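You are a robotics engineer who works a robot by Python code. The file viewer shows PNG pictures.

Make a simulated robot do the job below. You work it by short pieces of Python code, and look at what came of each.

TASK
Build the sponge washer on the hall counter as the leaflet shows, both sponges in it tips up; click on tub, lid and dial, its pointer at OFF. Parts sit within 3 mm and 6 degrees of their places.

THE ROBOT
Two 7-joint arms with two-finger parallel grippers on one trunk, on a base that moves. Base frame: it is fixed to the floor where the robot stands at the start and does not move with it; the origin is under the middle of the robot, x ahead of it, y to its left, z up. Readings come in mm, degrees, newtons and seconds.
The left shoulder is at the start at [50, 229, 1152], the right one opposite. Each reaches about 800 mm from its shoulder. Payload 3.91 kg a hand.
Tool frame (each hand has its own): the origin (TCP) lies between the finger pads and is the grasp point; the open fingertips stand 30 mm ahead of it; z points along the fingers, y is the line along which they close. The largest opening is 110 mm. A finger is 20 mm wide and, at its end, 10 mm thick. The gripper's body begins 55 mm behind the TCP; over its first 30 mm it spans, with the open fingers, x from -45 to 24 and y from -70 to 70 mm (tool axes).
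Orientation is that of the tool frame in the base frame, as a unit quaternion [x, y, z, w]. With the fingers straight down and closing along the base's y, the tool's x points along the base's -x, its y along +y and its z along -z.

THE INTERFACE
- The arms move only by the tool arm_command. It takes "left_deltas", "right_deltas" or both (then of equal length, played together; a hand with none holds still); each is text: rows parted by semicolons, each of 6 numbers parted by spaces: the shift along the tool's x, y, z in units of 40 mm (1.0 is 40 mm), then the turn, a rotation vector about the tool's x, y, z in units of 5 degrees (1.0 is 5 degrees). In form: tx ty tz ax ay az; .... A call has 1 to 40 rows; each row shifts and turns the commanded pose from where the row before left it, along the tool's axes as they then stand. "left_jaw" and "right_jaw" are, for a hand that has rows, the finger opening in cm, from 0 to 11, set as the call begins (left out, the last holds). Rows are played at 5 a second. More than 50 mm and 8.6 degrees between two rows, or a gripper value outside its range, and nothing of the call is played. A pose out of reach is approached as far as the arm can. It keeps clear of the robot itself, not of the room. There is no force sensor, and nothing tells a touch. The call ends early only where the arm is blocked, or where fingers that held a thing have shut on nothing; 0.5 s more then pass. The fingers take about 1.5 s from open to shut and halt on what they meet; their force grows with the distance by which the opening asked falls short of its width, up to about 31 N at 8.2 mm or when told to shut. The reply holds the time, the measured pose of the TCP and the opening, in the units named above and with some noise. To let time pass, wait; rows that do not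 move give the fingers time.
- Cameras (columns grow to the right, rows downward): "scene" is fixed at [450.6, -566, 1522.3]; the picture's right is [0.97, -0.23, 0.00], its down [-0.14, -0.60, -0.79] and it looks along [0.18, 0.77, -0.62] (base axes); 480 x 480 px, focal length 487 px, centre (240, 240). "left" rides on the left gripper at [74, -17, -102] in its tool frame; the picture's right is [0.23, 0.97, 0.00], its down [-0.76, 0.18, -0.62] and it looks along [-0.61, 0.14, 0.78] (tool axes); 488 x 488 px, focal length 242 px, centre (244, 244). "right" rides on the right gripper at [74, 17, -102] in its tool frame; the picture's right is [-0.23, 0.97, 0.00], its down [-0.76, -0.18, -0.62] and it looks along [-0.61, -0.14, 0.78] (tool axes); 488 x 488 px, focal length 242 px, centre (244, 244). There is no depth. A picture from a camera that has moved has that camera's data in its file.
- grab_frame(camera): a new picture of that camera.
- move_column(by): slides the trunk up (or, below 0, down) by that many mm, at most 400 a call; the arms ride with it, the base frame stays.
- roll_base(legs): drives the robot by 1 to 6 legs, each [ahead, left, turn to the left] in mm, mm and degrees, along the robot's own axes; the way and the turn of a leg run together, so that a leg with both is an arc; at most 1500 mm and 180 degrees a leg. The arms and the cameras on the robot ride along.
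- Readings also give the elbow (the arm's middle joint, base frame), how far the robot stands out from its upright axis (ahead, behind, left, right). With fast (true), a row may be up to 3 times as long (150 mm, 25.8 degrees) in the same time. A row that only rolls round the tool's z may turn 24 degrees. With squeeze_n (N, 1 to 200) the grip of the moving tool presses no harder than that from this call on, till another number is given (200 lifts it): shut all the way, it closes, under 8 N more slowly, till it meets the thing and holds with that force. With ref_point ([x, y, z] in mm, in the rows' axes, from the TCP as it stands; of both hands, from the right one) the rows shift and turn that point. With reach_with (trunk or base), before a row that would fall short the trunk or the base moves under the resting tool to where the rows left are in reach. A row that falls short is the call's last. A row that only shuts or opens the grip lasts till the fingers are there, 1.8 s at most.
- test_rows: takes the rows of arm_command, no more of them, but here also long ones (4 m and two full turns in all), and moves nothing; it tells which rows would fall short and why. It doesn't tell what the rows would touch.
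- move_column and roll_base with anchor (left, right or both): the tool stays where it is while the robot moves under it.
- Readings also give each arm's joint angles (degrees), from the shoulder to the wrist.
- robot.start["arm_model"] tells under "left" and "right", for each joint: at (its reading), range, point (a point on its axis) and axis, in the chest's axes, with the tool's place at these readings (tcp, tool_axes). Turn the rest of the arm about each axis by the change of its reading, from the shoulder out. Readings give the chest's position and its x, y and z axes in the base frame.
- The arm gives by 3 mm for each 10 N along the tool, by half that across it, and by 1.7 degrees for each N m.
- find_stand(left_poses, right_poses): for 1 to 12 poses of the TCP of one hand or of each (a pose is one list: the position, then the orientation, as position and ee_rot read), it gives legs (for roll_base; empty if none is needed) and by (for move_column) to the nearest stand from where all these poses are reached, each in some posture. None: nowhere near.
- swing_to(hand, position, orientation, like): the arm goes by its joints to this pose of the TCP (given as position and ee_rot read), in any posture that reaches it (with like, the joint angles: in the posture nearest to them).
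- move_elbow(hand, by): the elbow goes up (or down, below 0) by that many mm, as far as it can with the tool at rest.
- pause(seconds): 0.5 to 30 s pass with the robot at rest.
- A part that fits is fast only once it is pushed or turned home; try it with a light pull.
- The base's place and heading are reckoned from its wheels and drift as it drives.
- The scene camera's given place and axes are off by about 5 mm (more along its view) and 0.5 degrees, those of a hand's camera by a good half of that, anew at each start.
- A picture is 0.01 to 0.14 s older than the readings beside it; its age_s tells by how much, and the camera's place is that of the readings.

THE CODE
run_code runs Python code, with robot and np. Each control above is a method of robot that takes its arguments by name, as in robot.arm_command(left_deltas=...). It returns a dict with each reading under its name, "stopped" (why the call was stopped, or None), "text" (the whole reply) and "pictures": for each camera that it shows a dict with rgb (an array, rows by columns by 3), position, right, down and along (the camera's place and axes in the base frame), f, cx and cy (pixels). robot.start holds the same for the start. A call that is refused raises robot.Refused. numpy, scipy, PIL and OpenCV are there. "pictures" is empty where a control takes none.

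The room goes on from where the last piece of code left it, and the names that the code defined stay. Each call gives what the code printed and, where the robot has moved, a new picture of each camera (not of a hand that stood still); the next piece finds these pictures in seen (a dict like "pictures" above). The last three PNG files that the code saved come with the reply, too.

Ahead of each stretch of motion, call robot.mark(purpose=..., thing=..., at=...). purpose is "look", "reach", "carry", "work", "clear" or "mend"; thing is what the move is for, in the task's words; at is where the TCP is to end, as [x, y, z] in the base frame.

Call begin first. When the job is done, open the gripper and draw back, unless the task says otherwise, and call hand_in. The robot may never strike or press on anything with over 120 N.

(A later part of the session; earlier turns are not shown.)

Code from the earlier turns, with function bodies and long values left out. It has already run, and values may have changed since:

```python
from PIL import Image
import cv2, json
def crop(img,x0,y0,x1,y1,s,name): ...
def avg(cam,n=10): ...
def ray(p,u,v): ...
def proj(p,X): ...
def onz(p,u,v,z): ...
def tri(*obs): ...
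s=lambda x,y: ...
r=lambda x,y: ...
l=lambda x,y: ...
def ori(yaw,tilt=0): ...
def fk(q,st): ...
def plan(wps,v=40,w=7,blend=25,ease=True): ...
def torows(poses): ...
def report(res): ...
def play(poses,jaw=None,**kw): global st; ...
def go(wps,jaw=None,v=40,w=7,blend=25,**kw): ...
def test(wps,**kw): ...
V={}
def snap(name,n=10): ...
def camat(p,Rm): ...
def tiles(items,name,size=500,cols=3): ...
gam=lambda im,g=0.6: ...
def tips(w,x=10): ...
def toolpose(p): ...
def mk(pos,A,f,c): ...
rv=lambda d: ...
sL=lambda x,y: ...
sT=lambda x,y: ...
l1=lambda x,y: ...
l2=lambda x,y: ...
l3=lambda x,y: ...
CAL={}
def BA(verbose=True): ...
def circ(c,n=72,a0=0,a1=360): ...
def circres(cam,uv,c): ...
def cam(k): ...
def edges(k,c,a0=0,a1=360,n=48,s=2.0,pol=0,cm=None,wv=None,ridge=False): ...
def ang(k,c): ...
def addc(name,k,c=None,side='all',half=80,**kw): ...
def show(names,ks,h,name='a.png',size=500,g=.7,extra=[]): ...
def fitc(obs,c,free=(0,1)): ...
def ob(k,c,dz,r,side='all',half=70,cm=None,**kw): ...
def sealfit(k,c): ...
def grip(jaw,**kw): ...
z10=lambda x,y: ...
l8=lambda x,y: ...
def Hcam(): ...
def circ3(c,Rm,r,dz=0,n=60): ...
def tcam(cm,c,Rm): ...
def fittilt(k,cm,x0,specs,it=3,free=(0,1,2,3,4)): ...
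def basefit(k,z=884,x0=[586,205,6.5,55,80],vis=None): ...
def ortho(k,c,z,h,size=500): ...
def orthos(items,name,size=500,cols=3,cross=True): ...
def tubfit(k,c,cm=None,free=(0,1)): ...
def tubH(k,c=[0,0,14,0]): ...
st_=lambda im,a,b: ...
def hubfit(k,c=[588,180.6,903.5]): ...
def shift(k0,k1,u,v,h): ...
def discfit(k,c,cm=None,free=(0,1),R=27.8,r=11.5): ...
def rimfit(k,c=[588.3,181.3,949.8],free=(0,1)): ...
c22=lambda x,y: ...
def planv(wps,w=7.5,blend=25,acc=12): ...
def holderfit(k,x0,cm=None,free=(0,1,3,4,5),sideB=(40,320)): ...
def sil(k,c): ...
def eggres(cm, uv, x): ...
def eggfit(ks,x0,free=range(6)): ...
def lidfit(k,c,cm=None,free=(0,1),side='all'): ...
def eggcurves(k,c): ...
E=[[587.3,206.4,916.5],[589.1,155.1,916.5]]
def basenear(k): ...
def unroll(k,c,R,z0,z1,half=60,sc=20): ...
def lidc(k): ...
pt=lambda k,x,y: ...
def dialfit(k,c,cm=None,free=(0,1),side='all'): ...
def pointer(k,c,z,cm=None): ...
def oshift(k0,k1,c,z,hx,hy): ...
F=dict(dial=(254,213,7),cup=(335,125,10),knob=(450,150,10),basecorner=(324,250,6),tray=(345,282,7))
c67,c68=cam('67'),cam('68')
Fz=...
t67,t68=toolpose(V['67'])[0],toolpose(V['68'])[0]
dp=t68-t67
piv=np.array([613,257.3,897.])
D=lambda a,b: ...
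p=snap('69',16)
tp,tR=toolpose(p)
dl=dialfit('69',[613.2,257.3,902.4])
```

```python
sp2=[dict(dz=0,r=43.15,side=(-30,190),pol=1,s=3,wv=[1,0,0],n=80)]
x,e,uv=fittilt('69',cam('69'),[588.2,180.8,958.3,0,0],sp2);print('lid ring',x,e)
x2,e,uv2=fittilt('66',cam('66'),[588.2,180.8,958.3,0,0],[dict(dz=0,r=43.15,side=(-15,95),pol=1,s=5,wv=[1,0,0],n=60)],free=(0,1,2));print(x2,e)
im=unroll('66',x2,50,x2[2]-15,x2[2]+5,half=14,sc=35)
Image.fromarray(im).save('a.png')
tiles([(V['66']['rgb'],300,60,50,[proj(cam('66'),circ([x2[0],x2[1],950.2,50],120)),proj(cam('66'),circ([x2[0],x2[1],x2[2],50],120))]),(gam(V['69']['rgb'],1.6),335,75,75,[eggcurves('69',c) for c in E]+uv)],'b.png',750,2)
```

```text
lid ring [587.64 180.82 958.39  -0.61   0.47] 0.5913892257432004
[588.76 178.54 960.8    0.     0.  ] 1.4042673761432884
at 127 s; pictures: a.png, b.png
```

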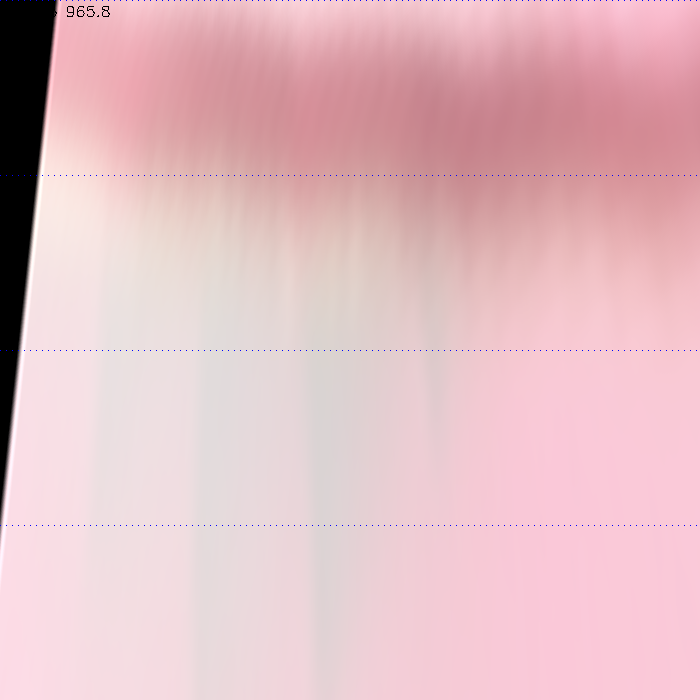

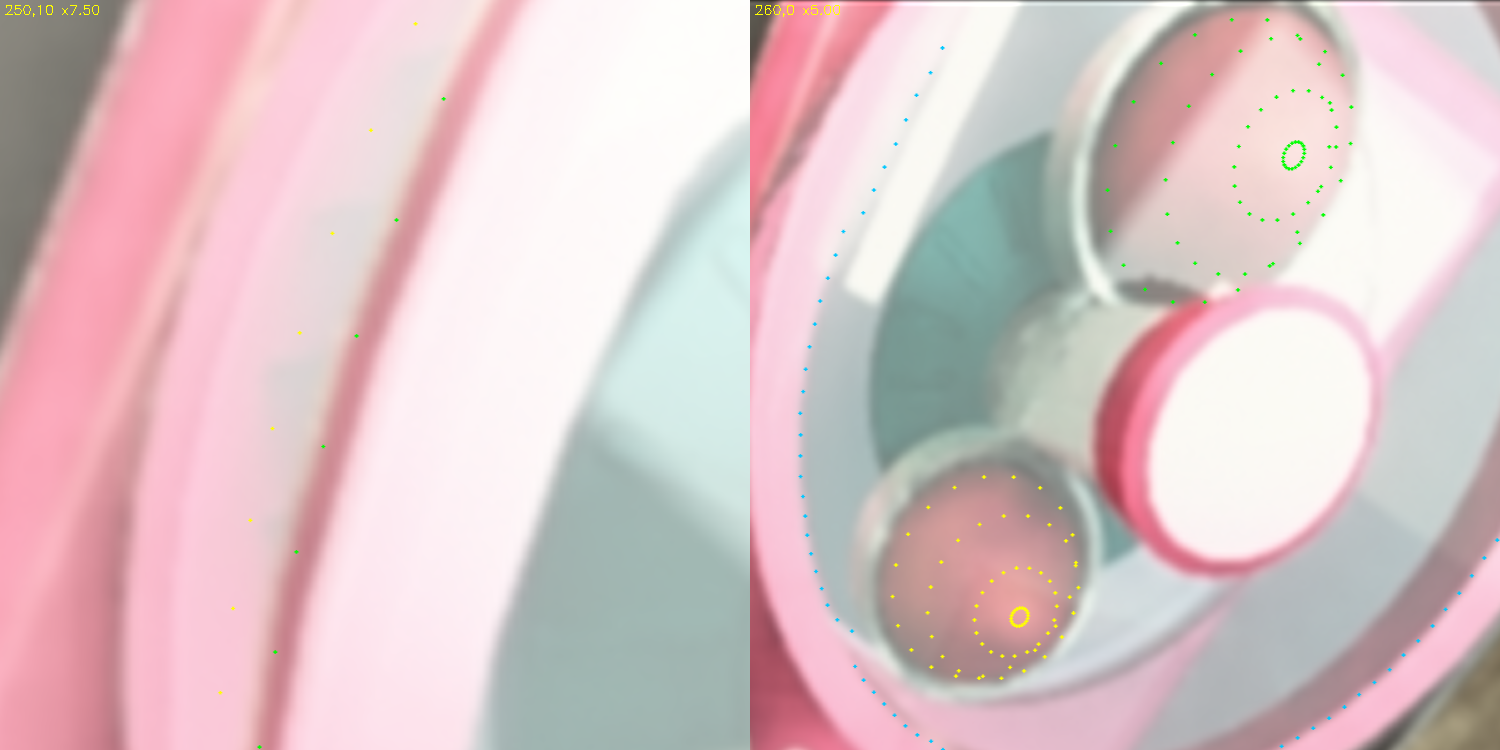

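```python
PP=np.array([CAL['pts'][n] for n in ['fa_knob','fa_dial','faTL','faTR','faBR','faBL','dot1','TL','k9','k7','d4','c9','BL']]);m=PP.mean(0);nrm=np.linalg.svd(PP-m)[2][2]
ex=np.cross(nrm,[0,0,1]);ex/=np.linalg.norm(ex);ex*=-np.sign(ex[1]);ey=np.cross(nrm,ex);ey*=-np.sign(ey[2])
def leaf(k,c,h=40,size=500):
    g=(np.arange(size)+.5)/size*2*h-h;X,Y=np.meshgrid(g,g);uv=proj(cam(k),c+X[...,None]*ex+Y[...,None]*ey)-.5
    im=np.clip(cv2.remap(V[k]['rgb'].astype(np.float32),uv[...,0].astype(np.float32),uv[...,1].astype(np.float32),cv2.INTER_CUBIC),0,255).astype(np.uint8);cv2.putText(im,k,(4,16),0,.6,(0,0,255),1);return im
c7=CAL['pts']['k7']+ey*20;c9=CAL['pts']['k9']+ey*20
for k in V:
    if k[0].isdigit() and 'H' not in k:
        for n,c in (('7',c7),('9',c9)):
            u=proj(cam(k),c-ey*8)
            if 0<u[0]<488 and 0<u[1]<300 and (c-cam(k)['position'])@cam(k)['along']>0:print(k,n,u,np.linalg.norm(c-cam(k)['position']).round())
Image.fromarray(np.vstack([np.hstack([leaf(k,c7) for k in ['2','22','44']]),np.hstack([leaf(k,c9) for k in ['2','S','13']])])).save('a.png')
```

```text
2 7 [425.5  118.05] 396.0
2 9 [295.14  99.74] 349.0
3 9 [ 15.69 277.38] 295.0
44 7 [  7.6  132.63] 174.0
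at 127 s; pictures: a.png
```

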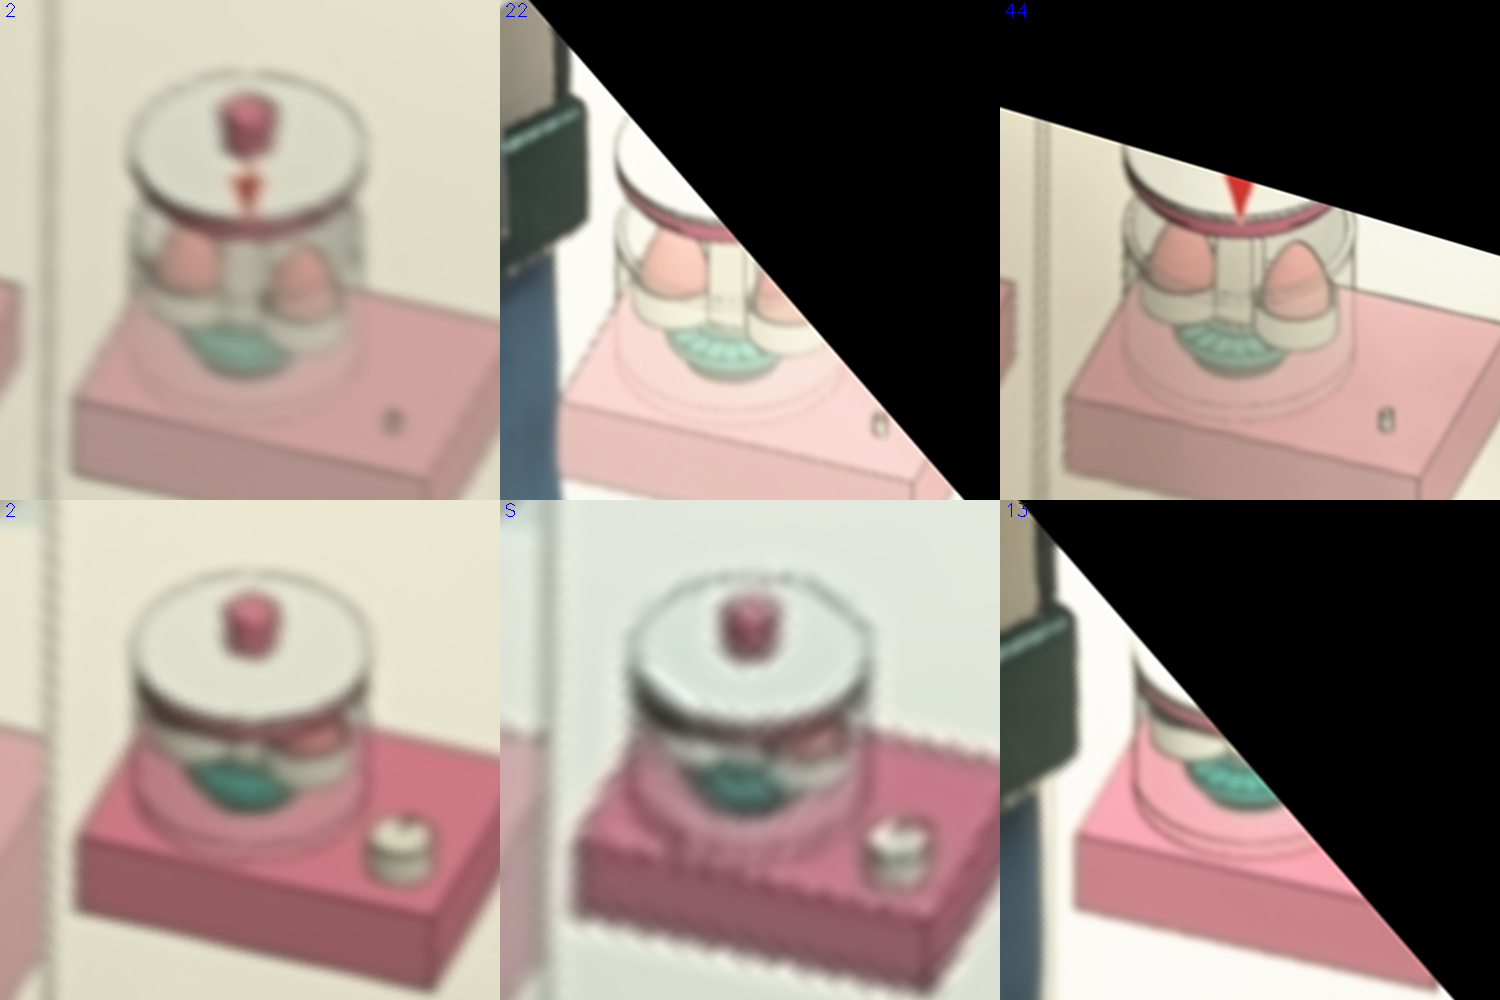

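```python
robot.mark(purpose='clear',thing='sponge washer',at=[470,170,1080])
ps=planv([([590,245,1065],ori(104.4),30),([470,170,1080],ori(104.4),34)],blend=25)
print(robot.test_rows(left_deltas=torows(ps))['text']);play(ps,110)
p=snap('70',12)
print(shift('s69','s70',221,240,8),shift('s69','s70',208,283,7),shift('S','s70',378,371,7),shift('S','s70',430,347,12))
crop(V['s70']['rgb'],145,190,395,430,4,'a.png')
```

```text
every row is in reach
t 129.3 stopped None cmd [ 470.  170. 1080.] meas-cmd [-0.5 -1.3 -0.3] fk-cmd [-1.23 -1.82 -0.33] rot err [-0.12 -0.34 -0.02] w 109.7
  q [75.6, 128.5, -57.2, 131.4, -68.8, 99.5, -40.2] elbow [215.6, 324.1, 1212.4] chest [97.3, -157.9, 1156.8] [-377.0, 126.0]
[ 0.13 -0.02] [-0.01  0.  ] [ 0.02 -0.  ] [ 0.   -0.01]
at 129 s; pictures: scene, left, a.png
```

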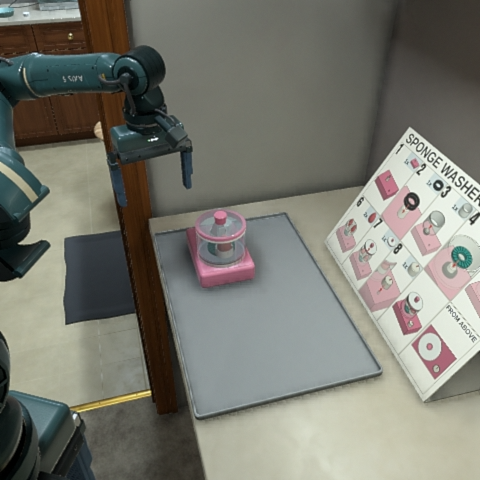

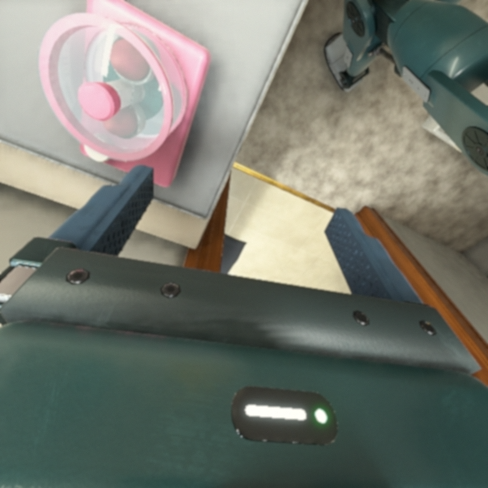

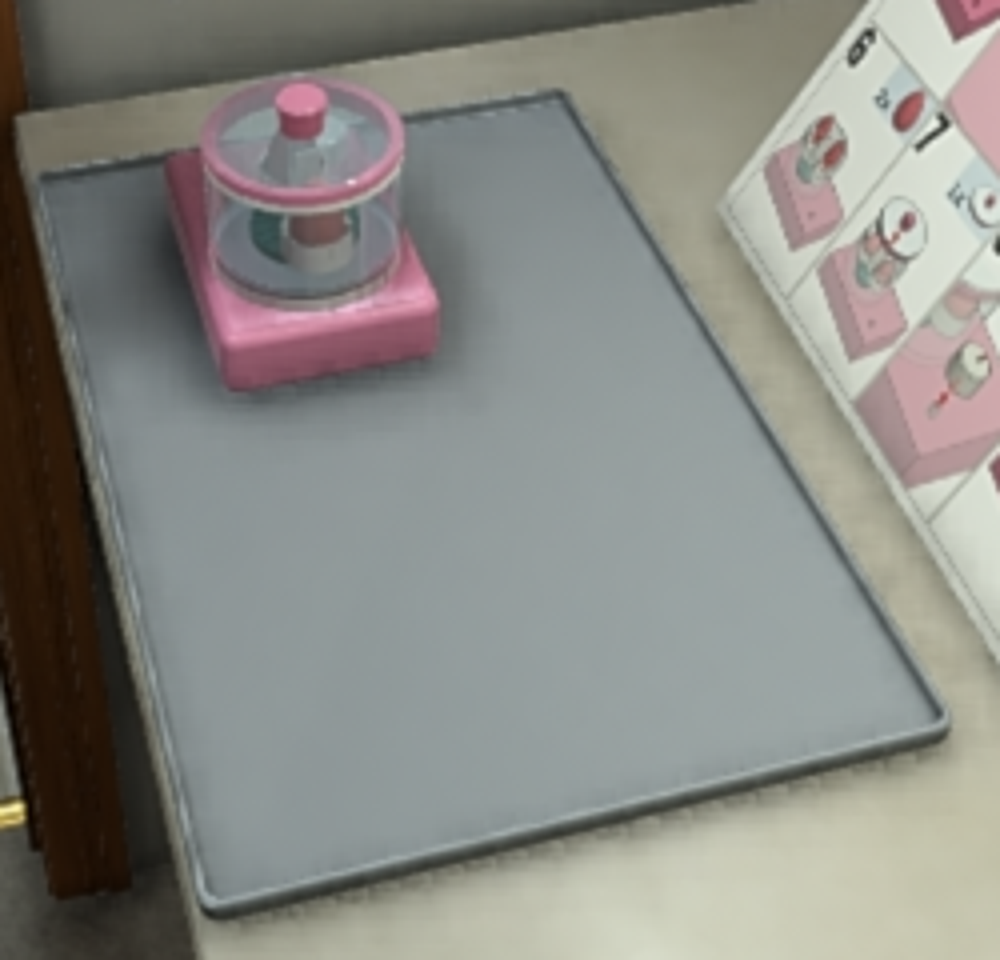

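```python
x,e,uv=fittilt('70',cam('70'),[588,180.8,958.3,0,0],[dict(dz=0,r=43.15,side='all',pol=1,s=2.5,wv=[1,0,0],n=80)]);print(x,e)
tiles([(gam(V['70']['rgb'],1.8),120,90,90),(gam(V['70']['rgb'],1.8),125,90,60,[eggcurves('70',c) for c in E])],'a.png',750,2)
```

```text
[587.23 179.54 960.    -0.11   0.73] 0.7571405509039367
at 129 s; pictures: a.png
```

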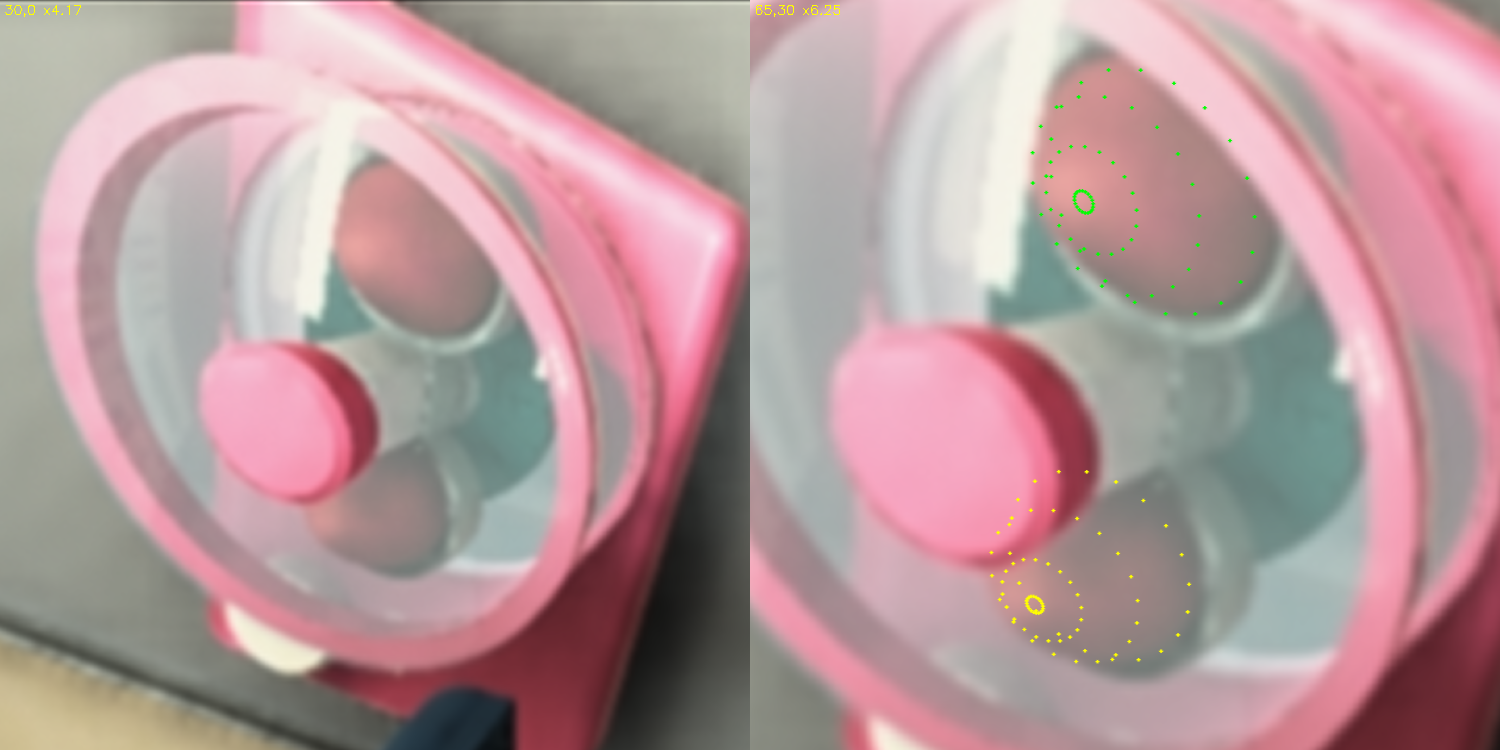

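Request:
hand_in()

```text
Handed in.
```

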